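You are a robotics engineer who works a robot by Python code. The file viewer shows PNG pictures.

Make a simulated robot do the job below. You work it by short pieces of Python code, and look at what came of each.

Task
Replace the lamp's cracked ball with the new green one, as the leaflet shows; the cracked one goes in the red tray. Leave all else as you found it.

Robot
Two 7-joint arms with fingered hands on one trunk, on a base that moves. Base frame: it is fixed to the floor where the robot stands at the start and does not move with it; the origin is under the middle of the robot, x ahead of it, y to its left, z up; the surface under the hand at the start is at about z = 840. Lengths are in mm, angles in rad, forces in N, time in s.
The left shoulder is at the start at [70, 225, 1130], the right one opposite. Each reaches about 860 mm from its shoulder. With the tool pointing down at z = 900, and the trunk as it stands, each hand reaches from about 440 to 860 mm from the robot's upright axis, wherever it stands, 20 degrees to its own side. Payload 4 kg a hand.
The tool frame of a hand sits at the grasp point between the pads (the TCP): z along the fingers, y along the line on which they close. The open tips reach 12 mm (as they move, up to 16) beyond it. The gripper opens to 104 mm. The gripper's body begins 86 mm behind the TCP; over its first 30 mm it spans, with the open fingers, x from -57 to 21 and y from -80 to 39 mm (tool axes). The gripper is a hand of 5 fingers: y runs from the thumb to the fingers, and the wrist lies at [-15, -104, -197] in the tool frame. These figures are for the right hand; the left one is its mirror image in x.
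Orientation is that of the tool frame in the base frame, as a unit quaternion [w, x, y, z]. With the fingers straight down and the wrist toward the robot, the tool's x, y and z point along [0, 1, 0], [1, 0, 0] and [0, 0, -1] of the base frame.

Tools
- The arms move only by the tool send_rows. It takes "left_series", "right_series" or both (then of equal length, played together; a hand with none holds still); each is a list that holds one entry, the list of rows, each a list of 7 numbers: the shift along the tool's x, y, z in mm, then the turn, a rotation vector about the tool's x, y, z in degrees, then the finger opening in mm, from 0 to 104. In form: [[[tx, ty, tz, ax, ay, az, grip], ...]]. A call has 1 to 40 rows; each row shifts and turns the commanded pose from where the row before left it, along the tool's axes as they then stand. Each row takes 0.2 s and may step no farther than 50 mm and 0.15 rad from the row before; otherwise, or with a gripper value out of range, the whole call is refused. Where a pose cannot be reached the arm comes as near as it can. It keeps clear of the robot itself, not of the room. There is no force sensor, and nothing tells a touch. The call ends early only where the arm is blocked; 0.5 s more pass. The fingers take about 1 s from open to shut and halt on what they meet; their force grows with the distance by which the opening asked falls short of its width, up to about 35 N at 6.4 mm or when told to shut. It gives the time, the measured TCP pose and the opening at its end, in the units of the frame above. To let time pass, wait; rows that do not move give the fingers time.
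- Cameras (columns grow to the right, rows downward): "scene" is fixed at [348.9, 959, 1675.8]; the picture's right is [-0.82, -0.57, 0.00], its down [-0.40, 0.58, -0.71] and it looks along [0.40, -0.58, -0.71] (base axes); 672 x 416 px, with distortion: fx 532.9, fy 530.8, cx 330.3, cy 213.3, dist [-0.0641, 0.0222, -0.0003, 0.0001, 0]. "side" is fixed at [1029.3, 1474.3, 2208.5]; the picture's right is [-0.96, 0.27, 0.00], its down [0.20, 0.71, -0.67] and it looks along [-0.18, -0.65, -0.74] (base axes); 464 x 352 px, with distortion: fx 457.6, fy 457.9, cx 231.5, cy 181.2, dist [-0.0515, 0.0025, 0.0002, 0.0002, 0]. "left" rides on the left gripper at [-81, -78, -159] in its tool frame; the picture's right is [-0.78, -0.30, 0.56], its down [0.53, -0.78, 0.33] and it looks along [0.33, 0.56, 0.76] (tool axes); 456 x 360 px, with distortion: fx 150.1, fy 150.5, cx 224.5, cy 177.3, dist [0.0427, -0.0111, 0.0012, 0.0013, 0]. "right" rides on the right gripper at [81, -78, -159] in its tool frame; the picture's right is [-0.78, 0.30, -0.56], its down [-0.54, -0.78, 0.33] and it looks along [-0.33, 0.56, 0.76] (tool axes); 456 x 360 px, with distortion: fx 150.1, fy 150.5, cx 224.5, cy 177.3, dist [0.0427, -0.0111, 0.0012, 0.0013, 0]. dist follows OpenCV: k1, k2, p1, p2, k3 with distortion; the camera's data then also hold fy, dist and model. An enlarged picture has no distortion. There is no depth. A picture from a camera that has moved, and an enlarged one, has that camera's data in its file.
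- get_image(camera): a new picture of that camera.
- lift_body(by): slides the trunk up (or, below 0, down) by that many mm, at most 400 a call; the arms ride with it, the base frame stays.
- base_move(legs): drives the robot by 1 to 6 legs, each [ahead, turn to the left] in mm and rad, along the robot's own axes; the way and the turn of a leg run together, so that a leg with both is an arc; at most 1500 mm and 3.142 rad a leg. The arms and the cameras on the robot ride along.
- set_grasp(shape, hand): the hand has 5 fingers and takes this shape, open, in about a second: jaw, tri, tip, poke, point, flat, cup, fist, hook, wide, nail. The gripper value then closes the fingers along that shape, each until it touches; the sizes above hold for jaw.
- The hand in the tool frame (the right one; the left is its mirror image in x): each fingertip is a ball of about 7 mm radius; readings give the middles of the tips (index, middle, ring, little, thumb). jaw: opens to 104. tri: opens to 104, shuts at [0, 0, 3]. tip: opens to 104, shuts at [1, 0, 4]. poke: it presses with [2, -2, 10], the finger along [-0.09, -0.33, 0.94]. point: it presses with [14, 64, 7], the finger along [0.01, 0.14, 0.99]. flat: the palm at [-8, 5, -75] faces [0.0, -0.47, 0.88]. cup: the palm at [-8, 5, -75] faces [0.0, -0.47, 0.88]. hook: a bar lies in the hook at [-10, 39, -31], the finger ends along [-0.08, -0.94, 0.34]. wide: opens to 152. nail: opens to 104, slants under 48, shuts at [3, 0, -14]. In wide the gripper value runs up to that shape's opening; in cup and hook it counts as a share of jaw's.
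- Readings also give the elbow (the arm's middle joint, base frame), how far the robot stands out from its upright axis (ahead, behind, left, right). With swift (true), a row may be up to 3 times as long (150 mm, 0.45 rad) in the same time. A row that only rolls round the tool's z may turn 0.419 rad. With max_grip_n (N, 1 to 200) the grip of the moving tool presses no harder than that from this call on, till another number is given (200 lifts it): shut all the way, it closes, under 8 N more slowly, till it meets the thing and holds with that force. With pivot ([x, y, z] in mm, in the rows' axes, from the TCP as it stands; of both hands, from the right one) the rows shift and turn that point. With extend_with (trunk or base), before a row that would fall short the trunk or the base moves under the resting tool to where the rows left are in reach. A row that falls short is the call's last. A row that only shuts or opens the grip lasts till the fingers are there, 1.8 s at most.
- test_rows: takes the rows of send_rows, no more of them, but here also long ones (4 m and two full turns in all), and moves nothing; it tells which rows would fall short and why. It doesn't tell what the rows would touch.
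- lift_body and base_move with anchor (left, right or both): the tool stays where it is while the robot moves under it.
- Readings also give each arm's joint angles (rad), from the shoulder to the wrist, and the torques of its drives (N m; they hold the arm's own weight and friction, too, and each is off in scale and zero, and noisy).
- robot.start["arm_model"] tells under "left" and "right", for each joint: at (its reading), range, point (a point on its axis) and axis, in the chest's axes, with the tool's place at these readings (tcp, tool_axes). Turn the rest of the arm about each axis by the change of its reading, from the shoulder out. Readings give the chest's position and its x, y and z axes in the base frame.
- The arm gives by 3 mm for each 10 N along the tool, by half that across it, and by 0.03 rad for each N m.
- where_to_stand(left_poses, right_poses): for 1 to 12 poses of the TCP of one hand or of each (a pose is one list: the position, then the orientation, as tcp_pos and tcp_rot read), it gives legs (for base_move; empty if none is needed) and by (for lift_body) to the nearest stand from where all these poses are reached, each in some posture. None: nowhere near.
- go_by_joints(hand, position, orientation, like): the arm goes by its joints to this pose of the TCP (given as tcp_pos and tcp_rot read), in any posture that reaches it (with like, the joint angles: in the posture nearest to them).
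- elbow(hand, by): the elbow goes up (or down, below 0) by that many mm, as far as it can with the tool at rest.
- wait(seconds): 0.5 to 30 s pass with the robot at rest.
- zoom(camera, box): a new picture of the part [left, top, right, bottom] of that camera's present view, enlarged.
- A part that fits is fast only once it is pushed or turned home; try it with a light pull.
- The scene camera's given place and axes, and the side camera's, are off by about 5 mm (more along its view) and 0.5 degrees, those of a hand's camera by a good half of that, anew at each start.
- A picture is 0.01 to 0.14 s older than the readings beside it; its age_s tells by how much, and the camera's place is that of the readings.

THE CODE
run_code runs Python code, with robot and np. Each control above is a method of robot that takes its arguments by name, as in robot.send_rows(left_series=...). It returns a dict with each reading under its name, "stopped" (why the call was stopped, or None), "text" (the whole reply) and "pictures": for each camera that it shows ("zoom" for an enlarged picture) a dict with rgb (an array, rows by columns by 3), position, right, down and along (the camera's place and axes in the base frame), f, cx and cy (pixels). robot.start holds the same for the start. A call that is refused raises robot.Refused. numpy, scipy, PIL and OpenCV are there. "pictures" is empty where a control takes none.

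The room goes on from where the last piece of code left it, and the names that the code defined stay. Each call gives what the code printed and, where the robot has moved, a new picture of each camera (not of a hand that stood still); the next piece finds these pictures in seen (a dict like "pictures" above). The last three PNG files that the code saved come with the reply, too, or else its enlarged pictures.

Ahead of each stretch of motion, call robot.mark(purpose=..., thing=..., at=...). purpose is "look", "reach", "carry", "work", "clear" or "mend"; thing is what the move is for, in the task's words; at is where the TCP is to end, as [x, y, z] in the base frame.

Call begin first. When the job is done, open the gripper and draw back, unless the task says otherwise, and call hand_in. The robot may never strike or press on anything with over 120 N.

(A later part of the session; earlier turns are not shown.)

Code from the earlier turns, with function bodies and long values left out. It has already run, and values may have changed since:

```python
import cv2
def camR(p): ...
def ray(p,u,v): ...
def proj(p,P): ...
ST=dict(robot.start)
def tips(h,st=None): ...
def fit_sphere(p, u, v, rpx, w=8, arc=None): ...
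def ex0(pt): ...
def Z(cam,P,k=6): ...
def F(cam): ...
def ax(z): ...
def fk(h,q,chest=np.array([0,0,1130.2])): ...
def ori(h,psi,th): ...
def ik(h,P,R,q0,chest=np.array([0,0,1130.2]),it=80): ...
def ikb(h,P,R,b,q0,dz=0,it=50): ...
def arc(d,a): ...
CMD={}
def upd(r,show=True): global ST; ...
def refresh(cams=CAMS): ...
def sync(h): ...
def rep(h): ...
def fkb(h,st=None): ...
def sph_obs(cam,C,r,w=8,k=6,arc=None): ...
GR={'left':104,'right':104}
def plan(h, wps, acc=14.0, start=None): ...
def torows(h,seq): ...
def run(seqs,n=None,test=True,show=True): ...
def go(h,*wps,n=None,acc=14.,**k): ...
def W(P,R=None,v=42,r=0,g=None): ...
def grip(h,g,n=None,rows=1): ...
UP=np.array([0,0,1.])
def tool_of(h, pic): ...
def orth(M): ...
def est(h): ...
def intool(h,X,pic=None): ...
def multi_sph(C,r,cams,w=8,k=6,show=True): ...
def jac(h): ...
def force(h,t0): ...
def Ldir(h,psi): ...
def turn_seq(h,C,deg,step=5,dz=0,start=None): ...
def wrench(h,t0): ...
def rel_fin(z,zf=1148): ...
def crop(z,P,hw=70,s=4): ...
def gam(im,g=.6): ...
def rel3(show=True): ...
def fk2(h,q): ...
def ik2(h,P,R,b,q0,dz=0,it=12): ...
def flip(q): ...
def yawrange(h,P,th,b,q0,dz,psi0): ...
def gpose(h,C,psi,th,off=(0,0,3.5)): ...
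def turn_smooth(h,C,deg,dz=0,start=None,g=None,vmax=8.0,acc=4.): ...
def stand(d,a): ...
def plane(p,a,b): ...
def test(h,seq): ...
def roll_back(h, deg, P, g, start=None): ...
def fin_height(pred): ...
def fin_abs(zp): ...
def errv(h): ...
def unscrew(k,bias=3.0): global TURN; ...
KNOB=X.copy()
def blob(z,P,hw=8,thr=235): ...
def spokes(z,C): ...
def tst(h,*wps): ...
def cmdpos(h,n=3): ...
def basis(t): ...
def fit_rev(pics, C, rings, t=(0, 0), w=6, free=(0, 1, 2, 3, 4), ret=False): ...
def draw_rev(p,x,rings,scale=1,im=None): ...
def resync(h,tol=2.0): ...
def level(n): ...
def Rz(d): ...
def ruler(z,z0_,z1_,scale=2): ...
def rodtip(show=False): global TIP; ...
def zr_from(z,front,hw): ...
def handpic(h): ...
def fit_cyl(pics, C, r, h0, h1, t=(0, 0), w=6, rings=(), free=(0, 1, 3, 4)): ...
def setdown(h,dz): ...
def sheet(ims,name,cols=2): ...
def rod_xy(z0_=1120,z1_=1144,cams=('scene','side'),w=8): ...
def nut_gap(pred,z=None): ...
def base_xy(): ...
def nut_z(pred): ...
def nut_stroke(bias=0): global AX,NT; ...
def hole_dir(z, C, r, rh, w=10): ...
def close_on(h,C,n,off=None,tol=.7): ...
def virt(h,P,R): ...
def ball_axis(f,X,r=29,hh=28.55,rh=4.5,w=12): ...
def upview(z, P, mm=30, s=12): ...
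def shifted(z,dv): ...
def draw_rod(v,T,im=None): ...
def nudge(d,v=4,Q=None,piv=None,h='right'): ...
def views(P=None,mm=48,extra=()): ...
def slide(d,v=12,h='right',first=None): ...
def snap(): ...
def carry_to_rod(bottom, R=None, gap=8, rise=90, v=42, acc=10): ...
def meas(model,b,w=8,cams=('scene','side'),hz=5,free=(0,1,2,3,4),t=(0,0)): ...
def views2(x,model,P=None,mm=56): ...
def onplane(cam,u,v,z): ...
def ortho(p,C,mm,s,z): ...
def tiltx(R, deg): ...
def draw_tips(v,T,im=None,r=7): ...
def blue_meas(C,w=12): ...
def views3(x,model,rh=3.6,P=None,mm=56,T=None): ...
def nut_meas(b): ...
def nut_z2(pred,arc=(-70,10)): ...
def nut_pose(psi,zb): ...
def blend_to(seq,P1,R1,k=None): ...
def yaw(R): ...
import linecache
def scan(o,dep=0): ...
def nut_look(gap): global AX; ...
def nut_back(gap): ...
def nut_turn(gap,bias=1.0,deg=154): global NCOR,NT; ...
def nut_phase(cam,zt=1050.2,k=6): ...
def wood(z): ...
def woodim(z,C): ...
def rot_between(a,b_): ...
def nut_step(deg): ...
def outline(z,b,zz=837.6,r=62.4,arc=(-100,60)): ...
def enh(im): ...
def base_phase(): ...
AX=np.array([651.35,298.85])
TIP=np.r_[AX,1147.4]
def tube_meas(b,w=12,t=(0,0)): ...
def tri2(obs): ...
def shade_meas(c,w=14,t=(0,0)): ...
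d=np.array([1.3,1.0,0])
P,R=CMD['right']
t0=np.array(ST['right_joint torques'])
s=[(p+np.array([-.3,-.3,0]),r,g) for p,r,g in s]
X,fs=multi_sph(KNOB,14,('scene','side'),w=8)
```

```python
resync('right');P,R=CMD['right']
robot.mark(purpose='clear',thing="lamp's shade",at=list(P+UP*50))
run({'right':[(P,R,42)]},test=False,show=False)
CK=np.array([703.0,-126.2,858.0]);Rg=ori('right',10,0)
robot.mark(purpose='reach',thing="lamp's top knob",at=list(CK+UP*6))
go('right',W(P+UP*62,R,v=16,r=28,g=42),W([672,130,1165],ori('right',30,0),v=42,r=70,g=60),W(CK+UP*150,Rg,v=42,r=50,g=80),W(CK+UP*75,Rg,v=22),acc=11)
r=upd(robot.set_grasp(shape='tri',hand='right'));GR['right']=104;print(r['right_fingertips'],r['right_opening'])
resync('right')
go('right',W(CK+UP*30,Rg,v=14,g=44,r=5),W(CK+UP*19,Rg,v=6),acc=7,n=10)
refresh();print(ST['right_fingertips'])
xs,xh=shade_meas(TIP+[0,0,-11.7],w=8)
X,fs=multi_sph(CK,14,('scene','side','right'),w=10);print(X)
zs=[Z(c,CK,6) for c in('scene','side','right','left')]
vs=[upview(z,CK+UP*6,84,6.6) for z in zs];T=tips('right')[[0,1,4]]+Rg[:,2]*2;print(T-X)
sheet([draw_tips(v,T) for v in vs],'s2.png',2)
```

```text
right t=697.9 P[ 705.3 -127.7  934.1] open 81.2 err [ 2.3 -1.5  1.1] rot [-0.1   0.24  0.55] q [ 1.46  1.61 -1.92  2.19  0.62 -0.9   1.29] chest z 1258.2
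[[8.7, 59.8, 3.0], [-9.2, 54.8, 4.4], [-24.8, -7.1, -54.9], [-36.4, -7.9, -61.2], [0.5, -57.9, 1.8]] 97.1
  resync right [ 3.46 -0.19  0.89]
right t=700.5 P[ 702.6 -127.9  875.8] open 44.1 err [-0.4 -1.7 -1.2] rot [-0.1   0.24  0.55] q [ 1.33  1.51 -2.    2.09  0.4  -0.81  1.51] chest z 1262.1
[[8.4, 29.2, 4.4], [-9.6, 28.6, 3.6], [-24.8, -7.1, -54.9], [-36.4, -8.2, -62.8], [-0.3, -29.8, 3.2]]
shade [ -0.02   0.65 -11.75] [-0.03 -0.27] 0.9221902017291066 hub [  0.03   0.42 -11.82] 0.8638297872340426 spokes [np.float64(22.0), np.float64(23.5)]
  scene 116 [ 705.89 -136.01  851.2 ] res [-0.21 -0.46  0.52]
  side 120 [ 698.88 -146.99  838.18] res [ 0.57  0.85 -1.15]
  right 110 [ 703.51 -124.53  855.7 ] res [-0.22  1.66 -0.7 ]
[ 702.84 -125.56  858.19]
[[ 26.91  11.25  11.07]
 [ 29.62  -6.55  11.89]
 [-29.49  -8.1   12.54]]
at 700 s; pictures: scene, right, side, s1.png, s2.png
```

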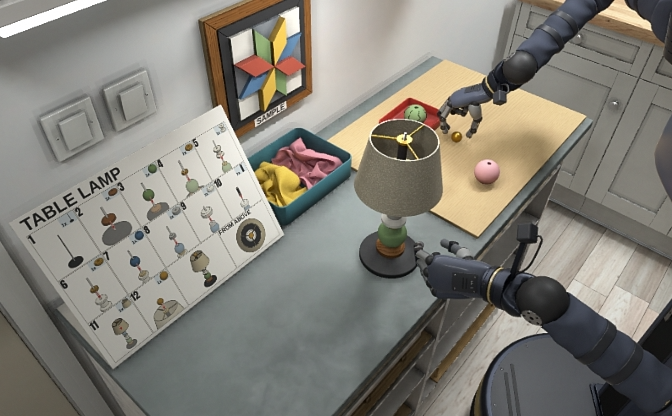

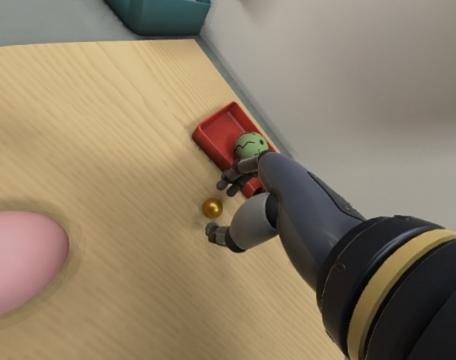

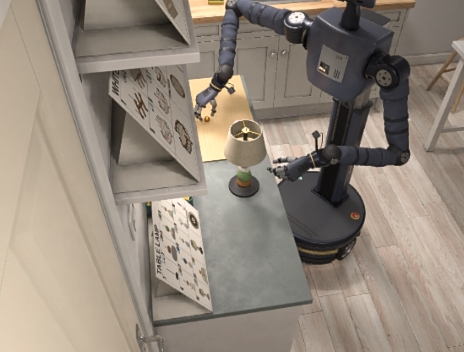

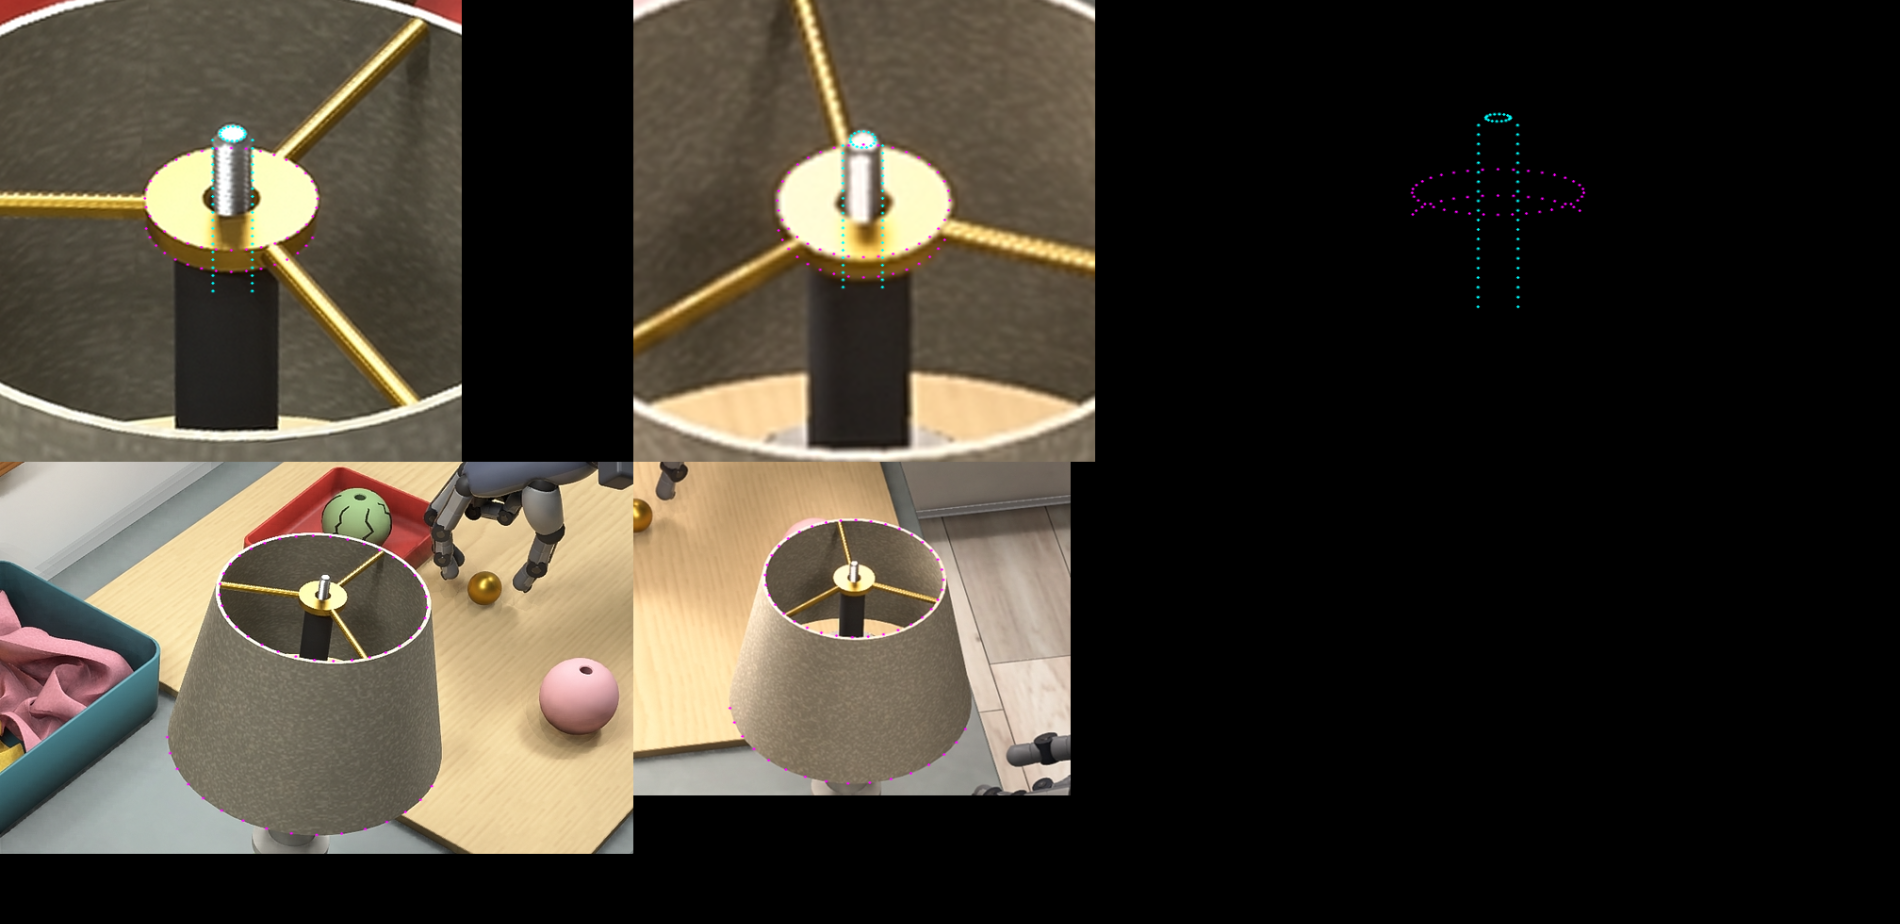

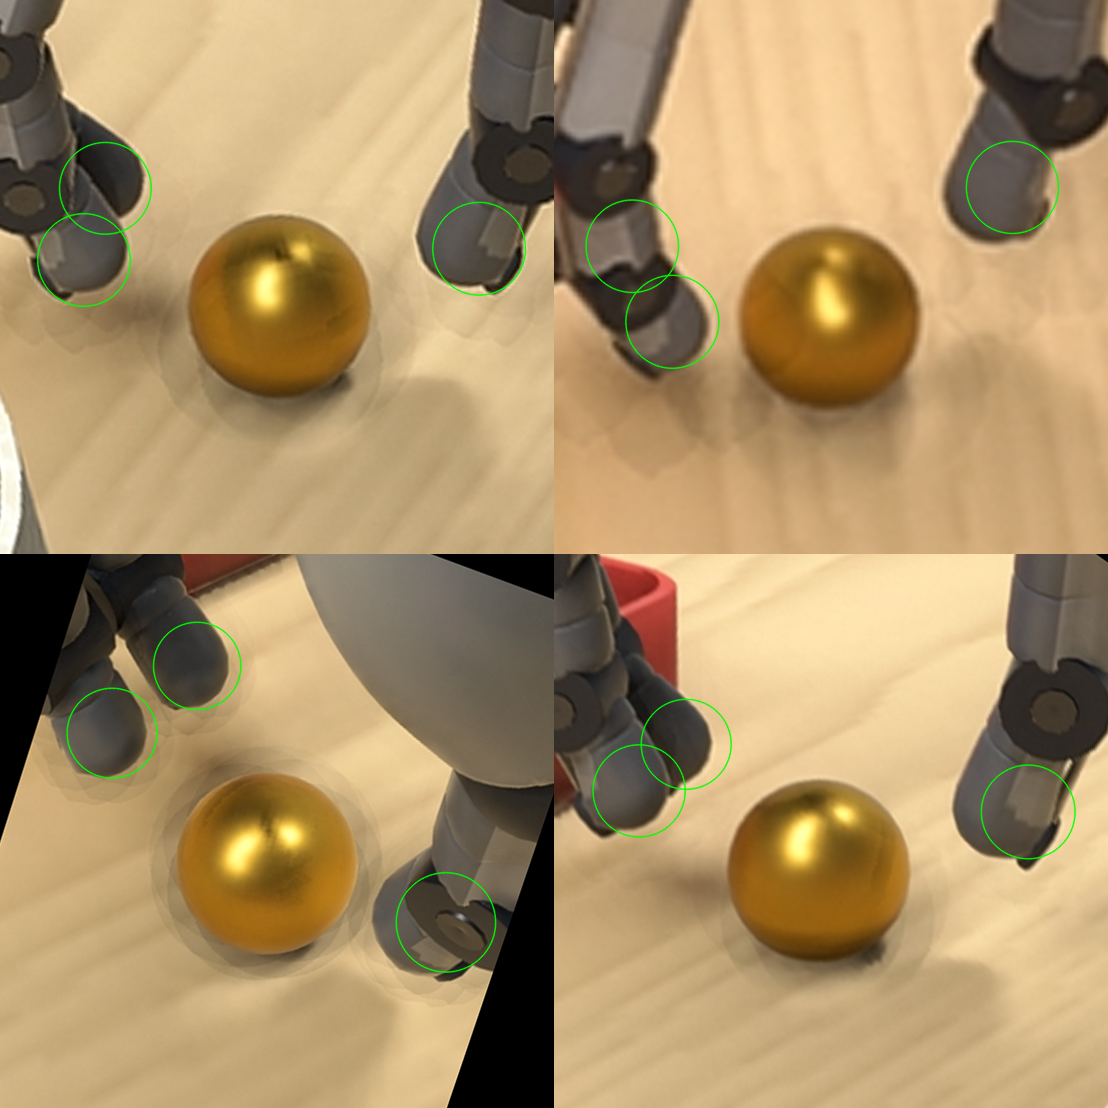

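```python
pk=dict(index=[(83,251),(113,326),(104,181),(70,235)],middle=[(101,175),None,(189,114),(116,188)],thumb=[(460,243),(435,197),(420,371),(443,260)],knob=[(280,306),(275,317),(268,309),(264,316)])
for use in ((0,2),(2,3),(0,1,2,3)):
    X_={k:tri2([(vs[i],*p[i]) for i in use if p[i]]) for k,p in pk.items()}
    rel={k:Rg.T@(v-X_['knob']) for k,v in X_.items() if k!='knob'};mid=((X_['index']+X_['middle'])/2+X_['thumb'])/2-X_['knob']
    print(use,X_['knob'],'tool',rel,'mid world',mid)
resync('right');print(errv('right'),est('right'))
```

```text
(0, 2) [ 701.06 -122.95  860.88] tool {'index': array([  5.48,  29.17, -10.95]), 'middle': array([-12.18,  28.91, -12.33]), 'thumb': array([ -1.35, -27.35, -13.41])} mid world [ 1.24 -2.17 12.52]
(2, 3) [ 702.83 -123.64  858.18] tool {'index': array([  5.62,  29.42, -11.17]), 'middle': array([-12.27,  29.08, -12.06]), 'thumb': array([ -1.71, -27.77, -12.74])} mid world [ 1.17 -2.35 12.18]
(0, 1, 2, 3) [ 702.92 -124.23  858.34] tool {'index': array([  6.18,  28.97, -11.69]), 'middle': array([-11.39,  28.43, -13.27]), 'thumb': array([ -2.37, -27.39, -12.68])} mid world [ 1.08 -2.34 12.58]
[ 0.56 -1.77 -0.47] [ 703.01 -127.76  876.47]
at 700 s; pictures: scene, side
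```

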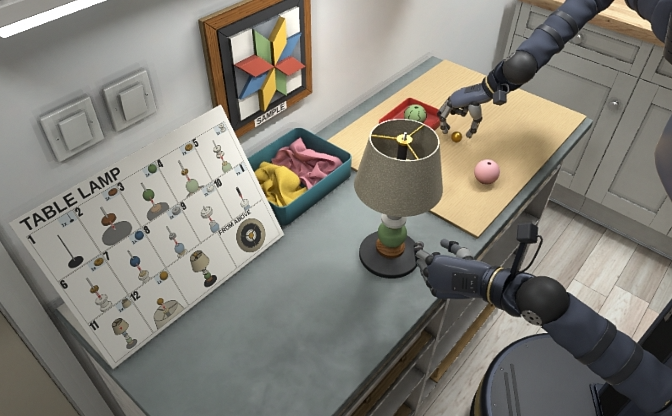

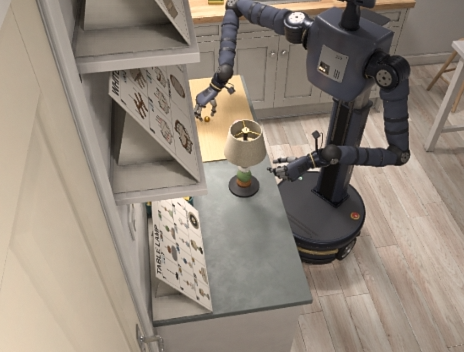

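```python
P,R=CMD['right'];d=np.array([-1.2,2.2,-13.0])
go('right',W(P+[d[0],d[1],-5],R,v=5,r=2,g=38),W(P+d,R,v=3),acc=5)
refresh();print(ST['right_fingertips'],est('right'))
CK=np.array([702.9,-124.3,858.3]);zs=[Z(c,CK,6) for c in('scene','side','right','left')]
vs=[upview(z,CK,70,8) for z in zs]
sheet([v['rgb'] for v in vs],'s2.png',2)
```

```text
right t=701.8 P[ 701.8 -125.7  864.9] open 39.2 err [ 0.  -1.7  0.9] rot [-0.19  0.31  0.55] q [ 1.3   1.48 -2.01  2.07  0.36 -0.8   1.56] chest z 1262.1
[[7.6, 25.8, 3.9], [-8.7, 27.3, 3.7], [-24.8, -7.1, -54.9], [-36.4, -8.2, -62.8], [-0.3, -26.8, 3.1]] [ 701.92 -125.53  864.92]
at 702 s; pictures: scene, right, side, s2.png
```

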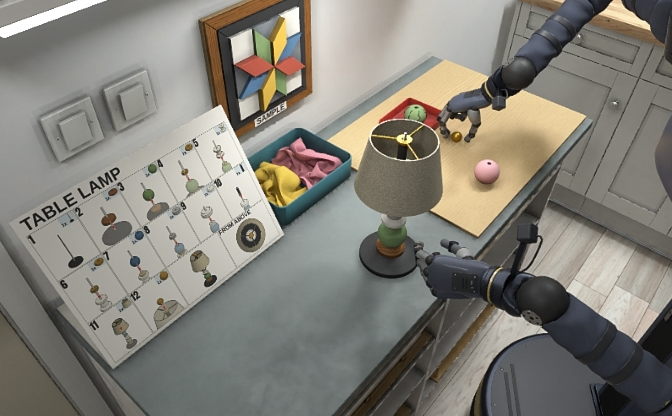

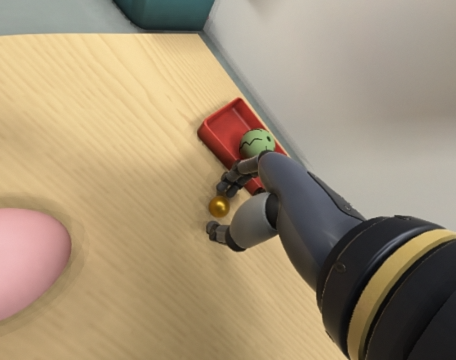

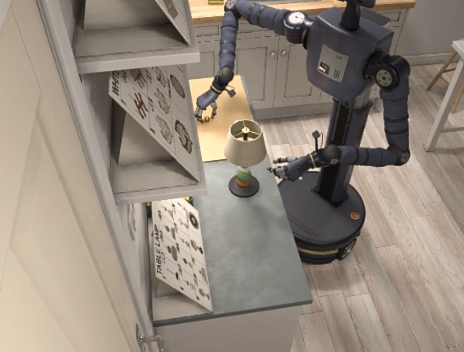

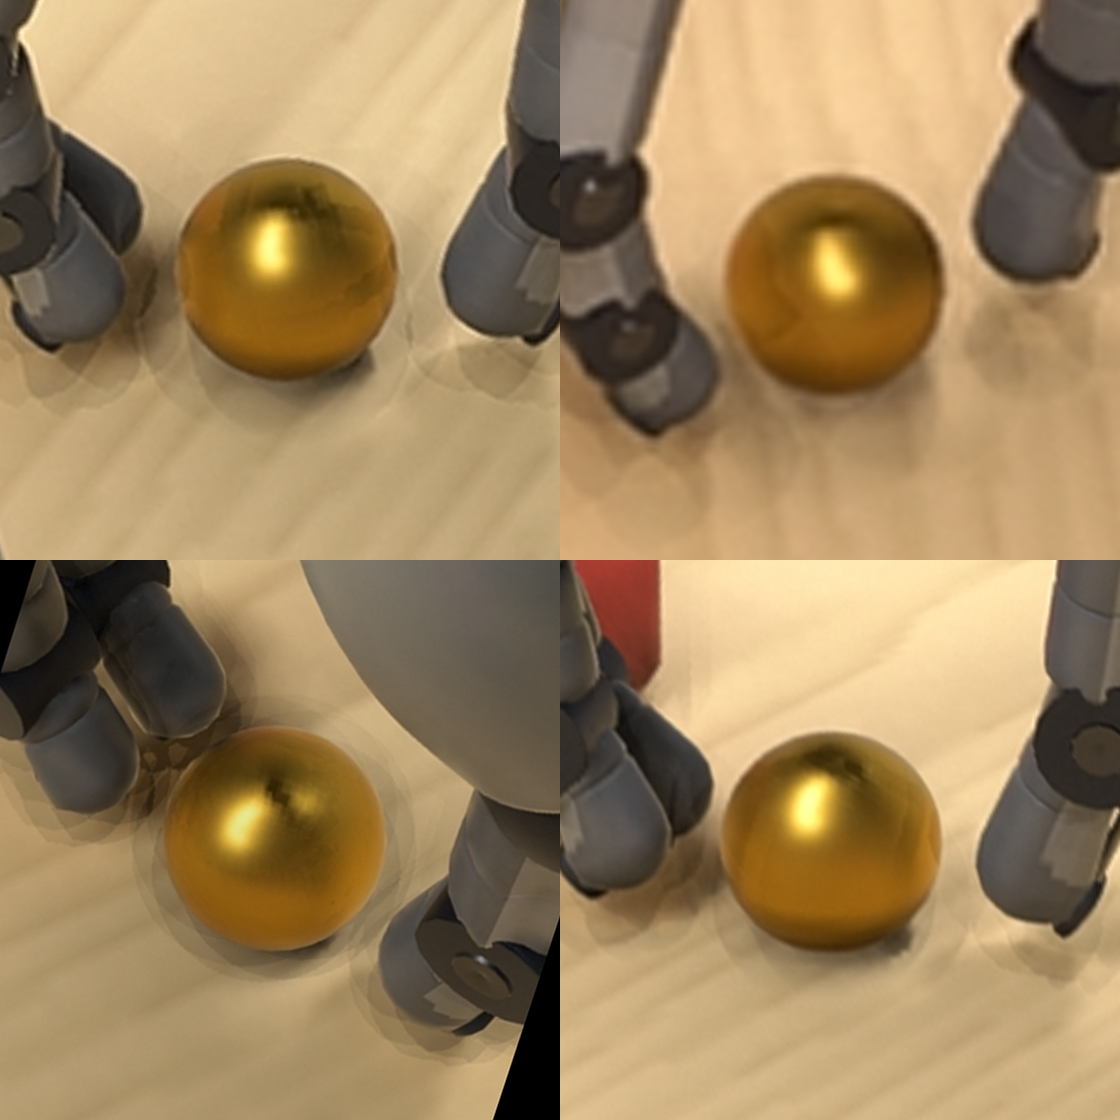

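```python
P,R=CMD['right']
run({'right':[(P-UP*.9,R,38),(P-UP*.9,R,0)]},n=10,test=False);refresh();print(ST['right_fingertips'])
X,fs=multi_sph(CK,14,('scene','side','right'),w=10);print(X,est('right'))
zl=Z('left',CK,6)
sheet([upview(Z(c,CK,6),CK,60,8)['rgb'] for c in('scene','left','right')],'s2.png',3)
ok=R.T@(np.array([X[0],X[1]+.3,X[2]])-est('right'));print(ok)
for ps in (145,135,125):
    R1=ori('right',ps,0);Ph=TIP+[0,0,11.65+8]-R1@ok
    wp=[W(P+[0,0,90],v=28,r=45),W([Ph[0]+15,Ph[1]-150,1205],ori('right',90,0),r=60,v=42),W(Ph+[0,0,22],R1,r=14,v=34),W(Ph,R1,v=8)]
    s=plan('right',wp,acc=9);s2=s[::3]+[s[-1]]+plan('right',[W(Ph-UP*16,R1)],start=s[-1][:2],acc=50)
    s2+=turn_smooth('right',TIP,-195,g=0,vmax=20,acc=20,start=s2[-1][:2])
    print(ps,len(s),test('right',s[:40]),test('right',s2))
```

```text
right t=703.5 P[ 702.8 -125.7  863.5] open 23.0 err [ 1.  -1.7  0.4] rot [-0.19  0.31  0.55] q [ 1.3   1.48 -2.01  2.07  0.35 -0.8   1.56] chest z 1262.1
[[8.0, 16.4, 4.2], [-9.0, 16.3, 2.4], [-25.6, -7.2, -60.5], [-35.9, -8.1, -66.3], [0.3, -20.1, 1.7]]
  scene 94 [ 705.41 -136.16  852.17] res [-0.21 -0.43  0.47]
  side 102 [ 698.07 -150.02  836.82] res [ 0.35  0.91 -1.16]
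  right 86 [ 705.07 -126.78  855.62] res [0.81 1.04 0.03]
[ 702.65 -126.64  858.52] [ 702.64 -126.38  863.36]
[0.04 0.02 4.84]
145 27 every row is in reach every row is in reach
135 26 every row is in reach every row is in reach
125 24 every row is in reach every row is in reach
at 703 s; pictures: scene, right, side, s2.png
```

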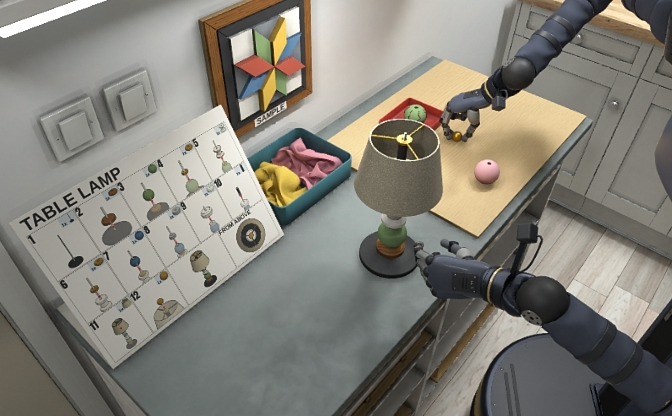

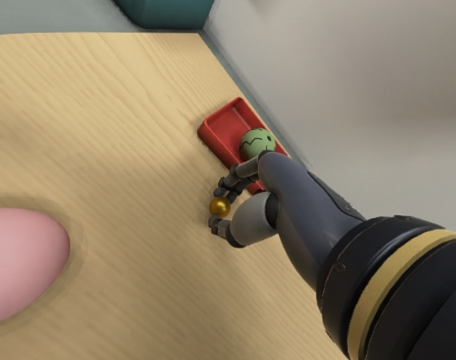

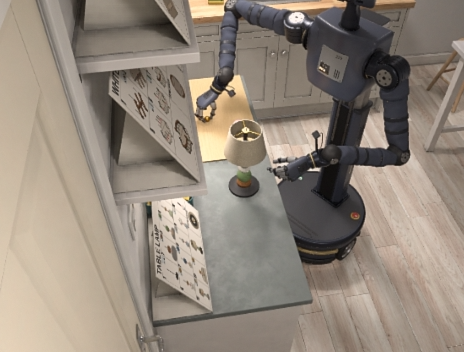

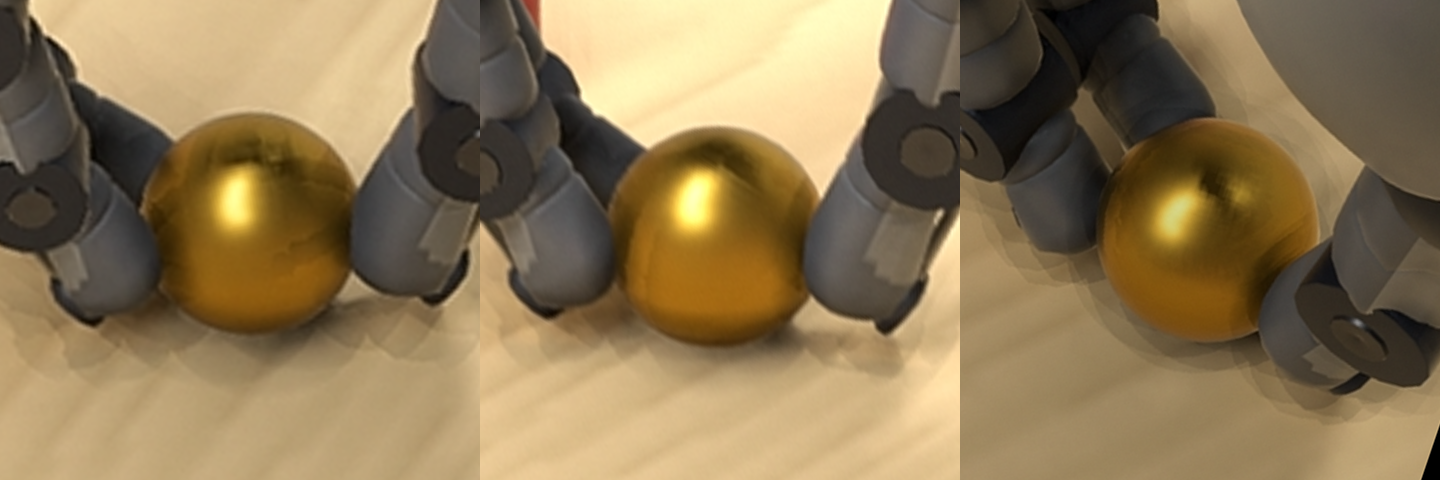

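```python
robot.mark(purpose='carry',thing="lamp's top knob",at=[651.4,298.9,1156.5])
R1=ori('right',145,0);Ph=TIP+[0,0,11.65+8]-R1@ok
wp=[W(P+[0,0,90],v=28,r=45),W([Ph[0]+15,Ph[1]-150,1205],ori('right',90,0),r=60,v=42),W(Ph+[0,0,22],R1,r=14,v=34),W(Ph,R1,v=8)]
run({'right':plan('right',wp,acc=9)})
refresh();print(ST['right_fingertips'])
def knob_meas(c,w=14):
    X,fs=multi_sph(c,14,('scene','side'),w=w);X,fs=multi_sph(X,14,('scene','side'),w=5,show=False);print('knob',X-TIP,[f['n'] for f in fs])
    vs=[upview(Z(cm,X-[0,0,8],6),X-[0,0,8],56,10) for cm in('scene','side','left','right')]
    ims=[]
    for v in vs:
        im=draw_rod(v,TIP);ims.append(draw_tips(v,[X],im,r=14))
    sheet(ims,'s1.png',2);return X,vs
X,vs=knob_meas(est('right')+R1@ok)
```

```text
right t=709.4 P[ 646.3  298.9 1170.9] open 20.3 err [-5.09  0.03 -0.99] rot [0.1  0.05 0.44] q [ 1.68  0.25 -1.39  0.95  2.16 -1.61 -1.24] chest z 1260.0
[[8.7, 15.0, 4.8], [-9.1, 16.0, 3.9], [-25.3, -4.0, -66.2], [-36.3, -5.6, -69.5], [0.5, -19.6, 3.2]]
  scene 59 [ 654.53  285.69 1158.24] res [-0.03 -0.24  0.29]
  side 66 [ 642.1   277.97 1148.05] res [ 0.07  0.63 -0.73]
knob [-1.66  0.1  20.64] [63, 60]
at 709 s; pictures: scene, right, side, s1.png
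```

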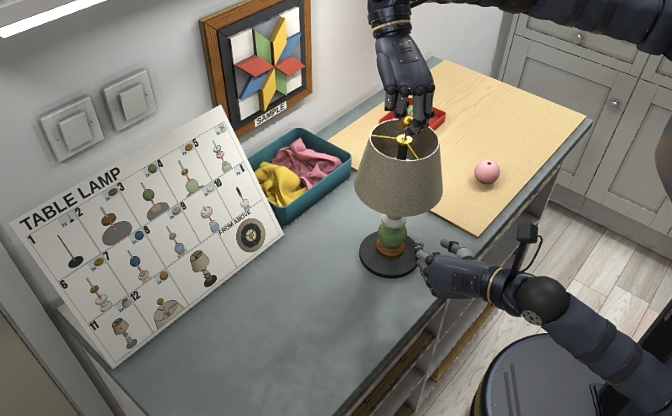

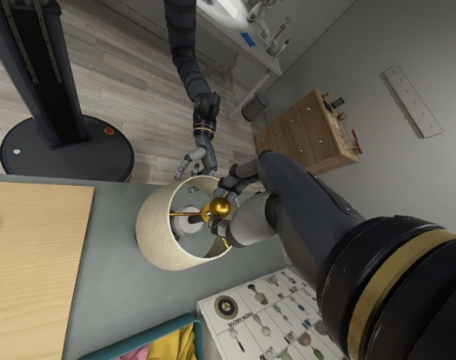

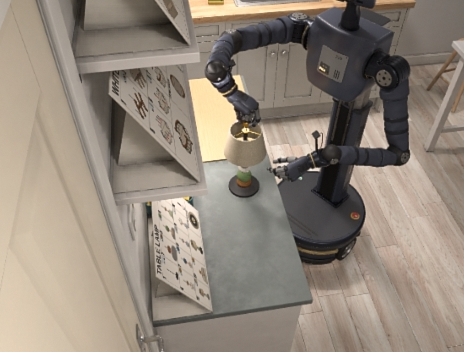

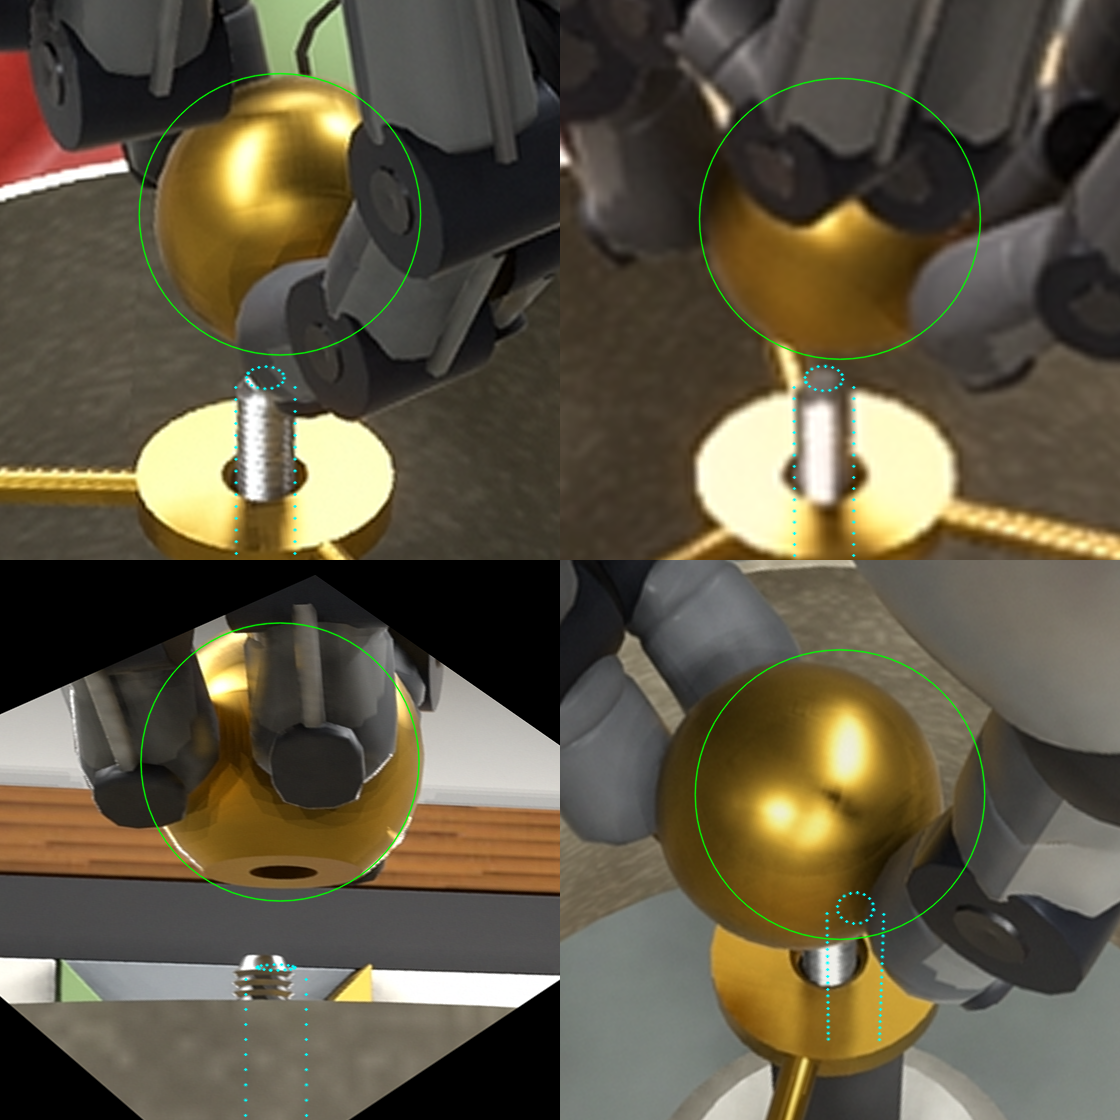

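```python
resync('right');nudge([2.4,1.3,-6.0],v=3)
refresh()
def knob_views(c):
    vs=[upview(Z(cm,c,6),c,44,12.7) for cm in('scene','side','left','right')]
    ims=[]
    for v in vs:
        im=v['rgb'].copy()
        for k in range(0,558,127): cv2.line(im,(k+25,0),(k+25,10),(0,255,0),1)
        ims.append(im)
    sheet(ims,'s1.png',2);return vs
vs=knob_views(TIP+[0,0,6]);print(est('right')-TIP)
```

```text
resync right [-3.28 -0.22 -0.31]
  err [-1.08  0.33  0.22]
[-1.28  1.44 18.05]
at 710 s; pictures: scene, right, side, s1.png
```

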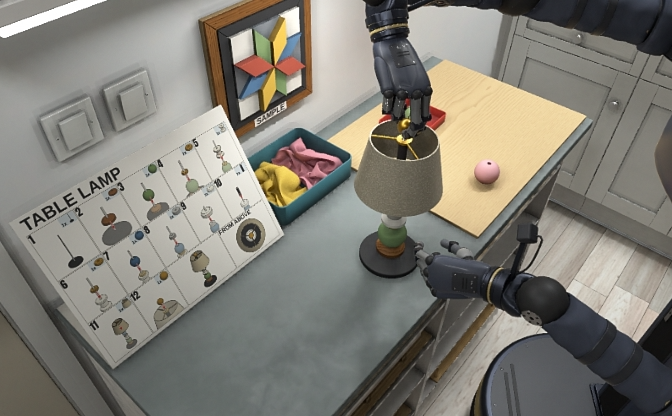

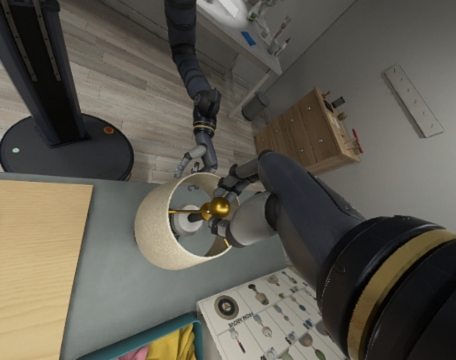

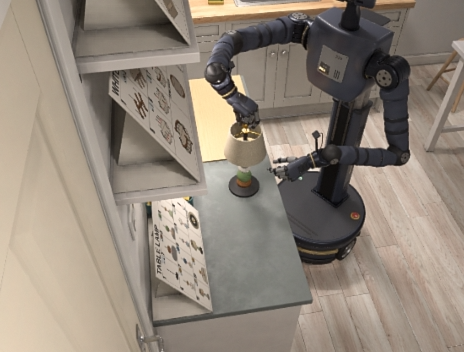

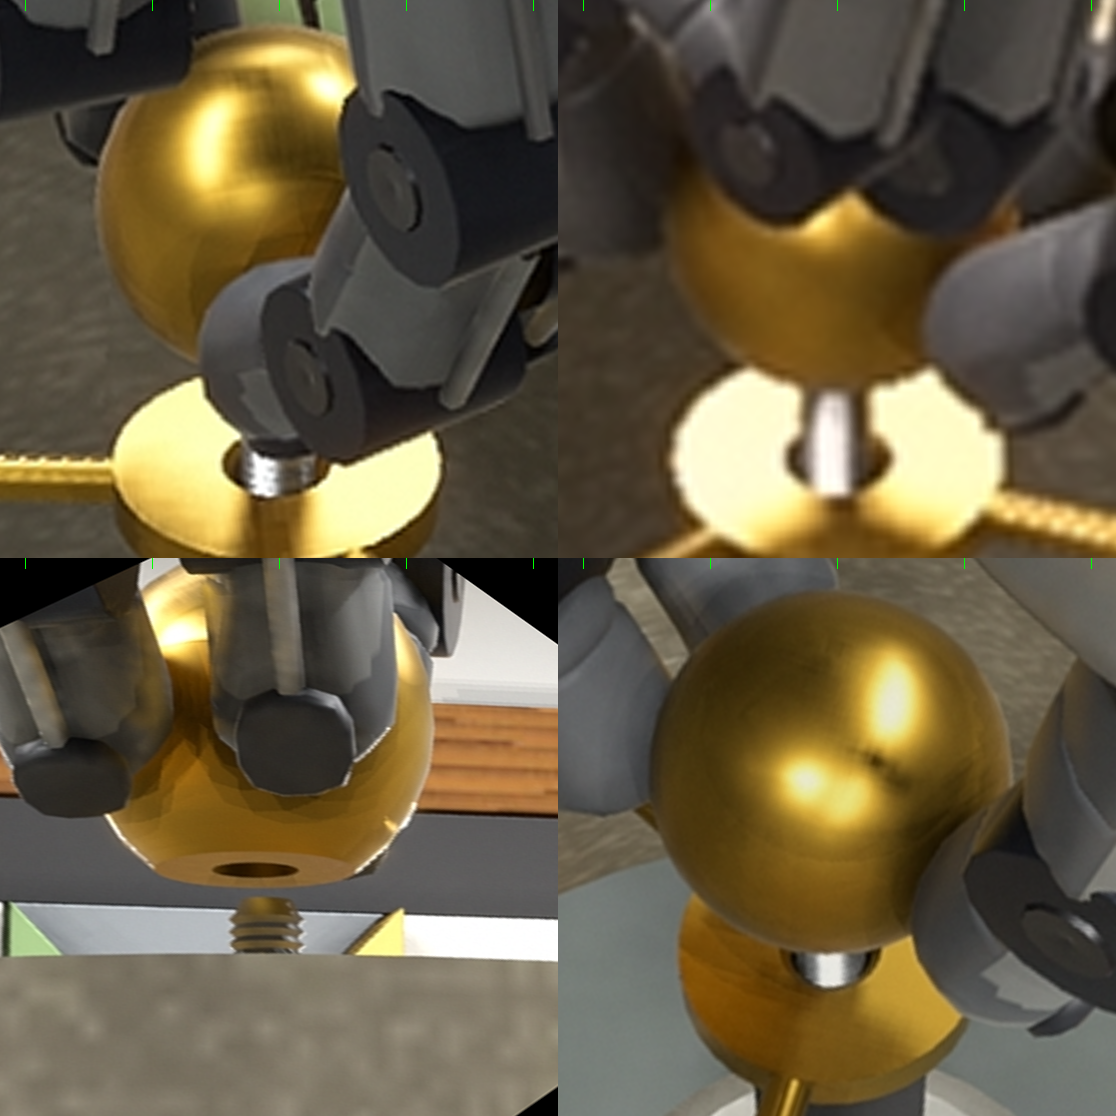

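```python
P,R=CMD['right'];t0=np.array(ST['right_joint torques']);d=np.array([-.1,-.7,0])
go('right',W(P+d+[0,0,-1],R,v=1.5,r=.4),W(P+d+[0,0,-5.5],R,v=1.8),acc=3,show=False)
print(errv('right'),force('right',t0)[0],ST['right_fingertips'])
refresh();vs=knob_views(TIP+[0,0,4]);print(est('right')-TIP,fin_abs(1156)[0]-TIP)
```

```text
[-0.25  0.71 -2.55] [-0.6   0.09  0.26] [[8.7, 15.0, 4.8], [-9.1, 16.0, 3.9], [-25.3, -4.0, -66.2], [-36.3, -5.6, -69.5], [0.5, -19.6, 3.2]]
[-1.14  0.97 10.31] [0.38 0.17 6.76]
at 711 s; pictures: scene, right, side, s1.png
```

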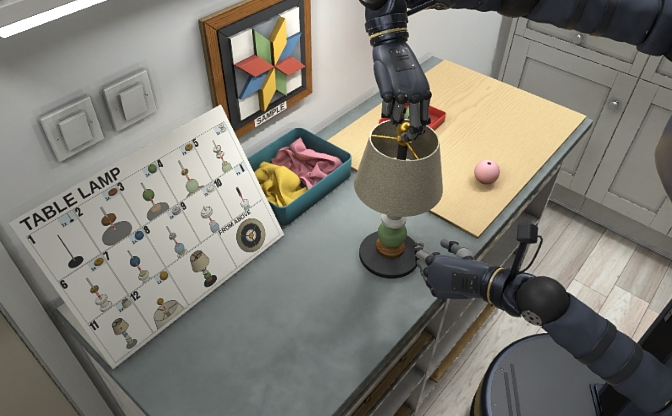

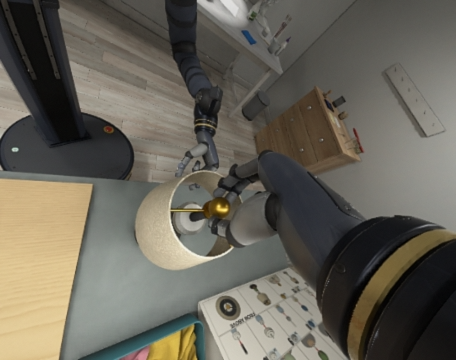

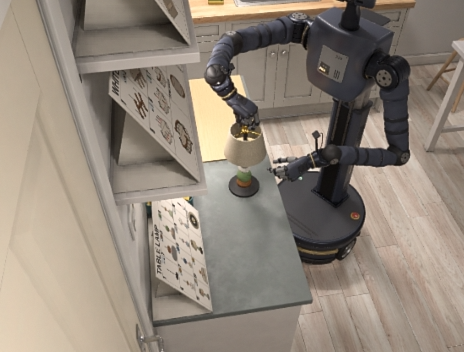

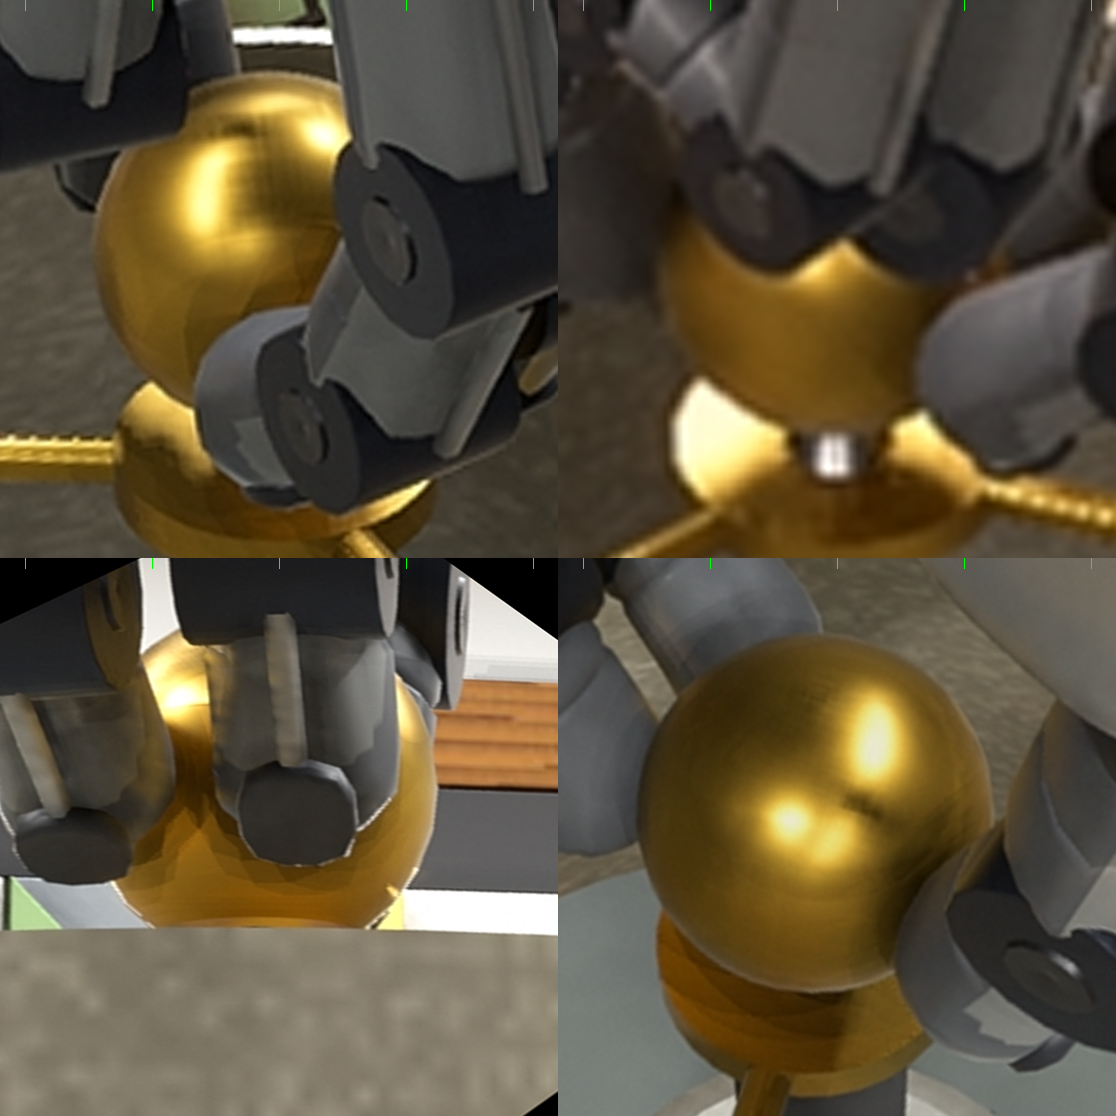

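```python
resync('right',1.5);P,R=CMD['right'];t0=np.array(ST['right_joint torques'])
robot.mark(purpose='work',thing="lamp's top knob (screw on)",at=list(P-UP*8))
go('right',W(P+[-.2,-.3,-3.4],R,v=1.5),acc=3,show=False)
refresh();print(errv('right'),force('right',t0)[0],est('right')-TIP,fin_abs(1152)[0]-TIP,base_xy())
vs=knob_views(TIP+[0,0,2])
print(CMD['right'][0]-TIP,ST['right_fingertips'])
```

```text
[-0.54  0.6  -1.39] [ 0.8  -0.52  1.52] [-1.39  0.56  7.94] [0.27 0.13 4.22] [651.39 299.  ]
[-1.14  0.1   9.27] [[8.7, 15.4, 4.2], [-9.1, 16.0, 3.9], [-25.3, -4.0, -66.2], [-36.3, -5.6, -69.5], [0.5, -19.6, 3.2]]
at 712 s; pictures: scene, side, s1.png
```

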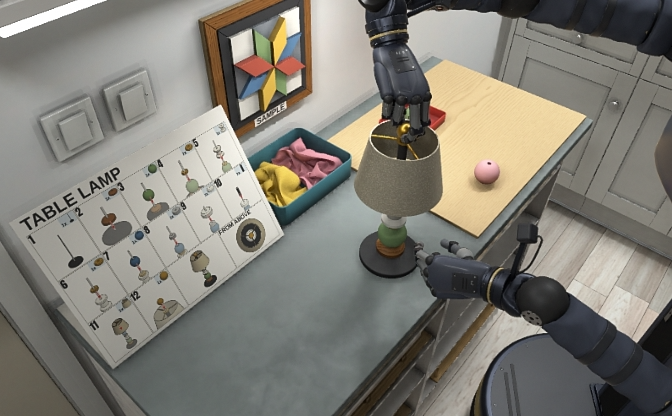

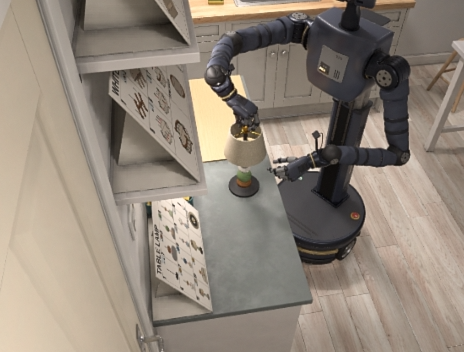

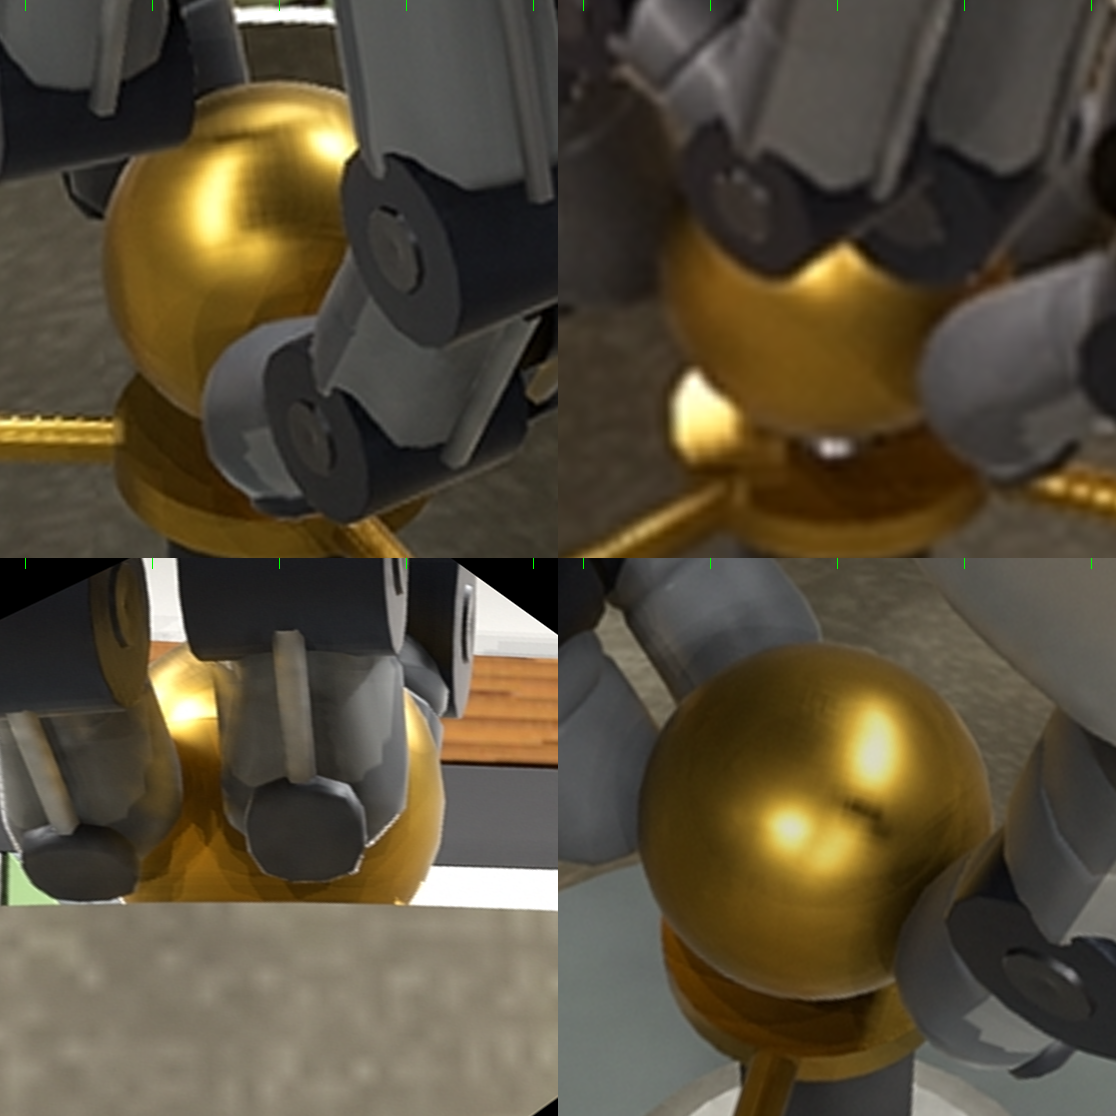

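```python
P,R=CMD['right']
t=turn_smooth('right',TIP+[.26,-.46,0],-195,dz=-.54,g=0,vmax=8.3,acc=4.2)
s=[(p-UP*1.6*min(1,(j+1)/3),r,g) for j,(p,r,g) in enumerate(t)]
run({'right':s});KT=195
refresh();print(errv('right'),est('right')-TIP,fin_abs(1151)[0]-TIP,base_xy(),ST['right_fingertips'])
def knob_rel():
    z=Z('scene',ax(1140),6);x=fit_rev([z],ax(1135.65),[(0,56.12,None)],w=12,free=(0,1))
    C=np.r_[x[:2],1149];u,v=proj(z,C);c=camR(z)@(C-z['position'])
    f=fit_sphere(z,u,v,13.8*z['f']/c[2],w=10);o,d=ray(z,*f['uv']);t=((x[:2]-o[:2])@d[:2])/(d[:2]@d[:2]);P=o+t*d
    return P-x[:3],x[:2]-AX,spokes(z,x[:3]-[0,0,2]),f['n'],z
print(knob_rel()[:4])
vs=knob_views(TIP+[0,0,0])
```

```text
right t=717.6 P[ 650.   297.7 1154. ] open 20.2 err [-2.82  0.22 -0.53] rot [-0.11 -0.04  0.35] q [ 1.91 -0.05 -1.81  1.09  1.55 -2.    2.38] chest z 1260.5
[-2.83  0.28  0.15] [-1.03 -0.85  7.12] [0.26 0.12 3.16] [651.41 298.98] [[8.3, 15.4, 5.0], [-7.4, 14.8, 3.7], [-25.3, -4.0, -66.2], [-36.3, -5.6, -69.5], [1.4, -20.3, 2.9]]
(array([ 0.18,  0.08, 15.19]), array([-0.02,  0.37]), np.float64(23.0), 72)
at 718 s; pictures: scene, right, side, s1.png
```

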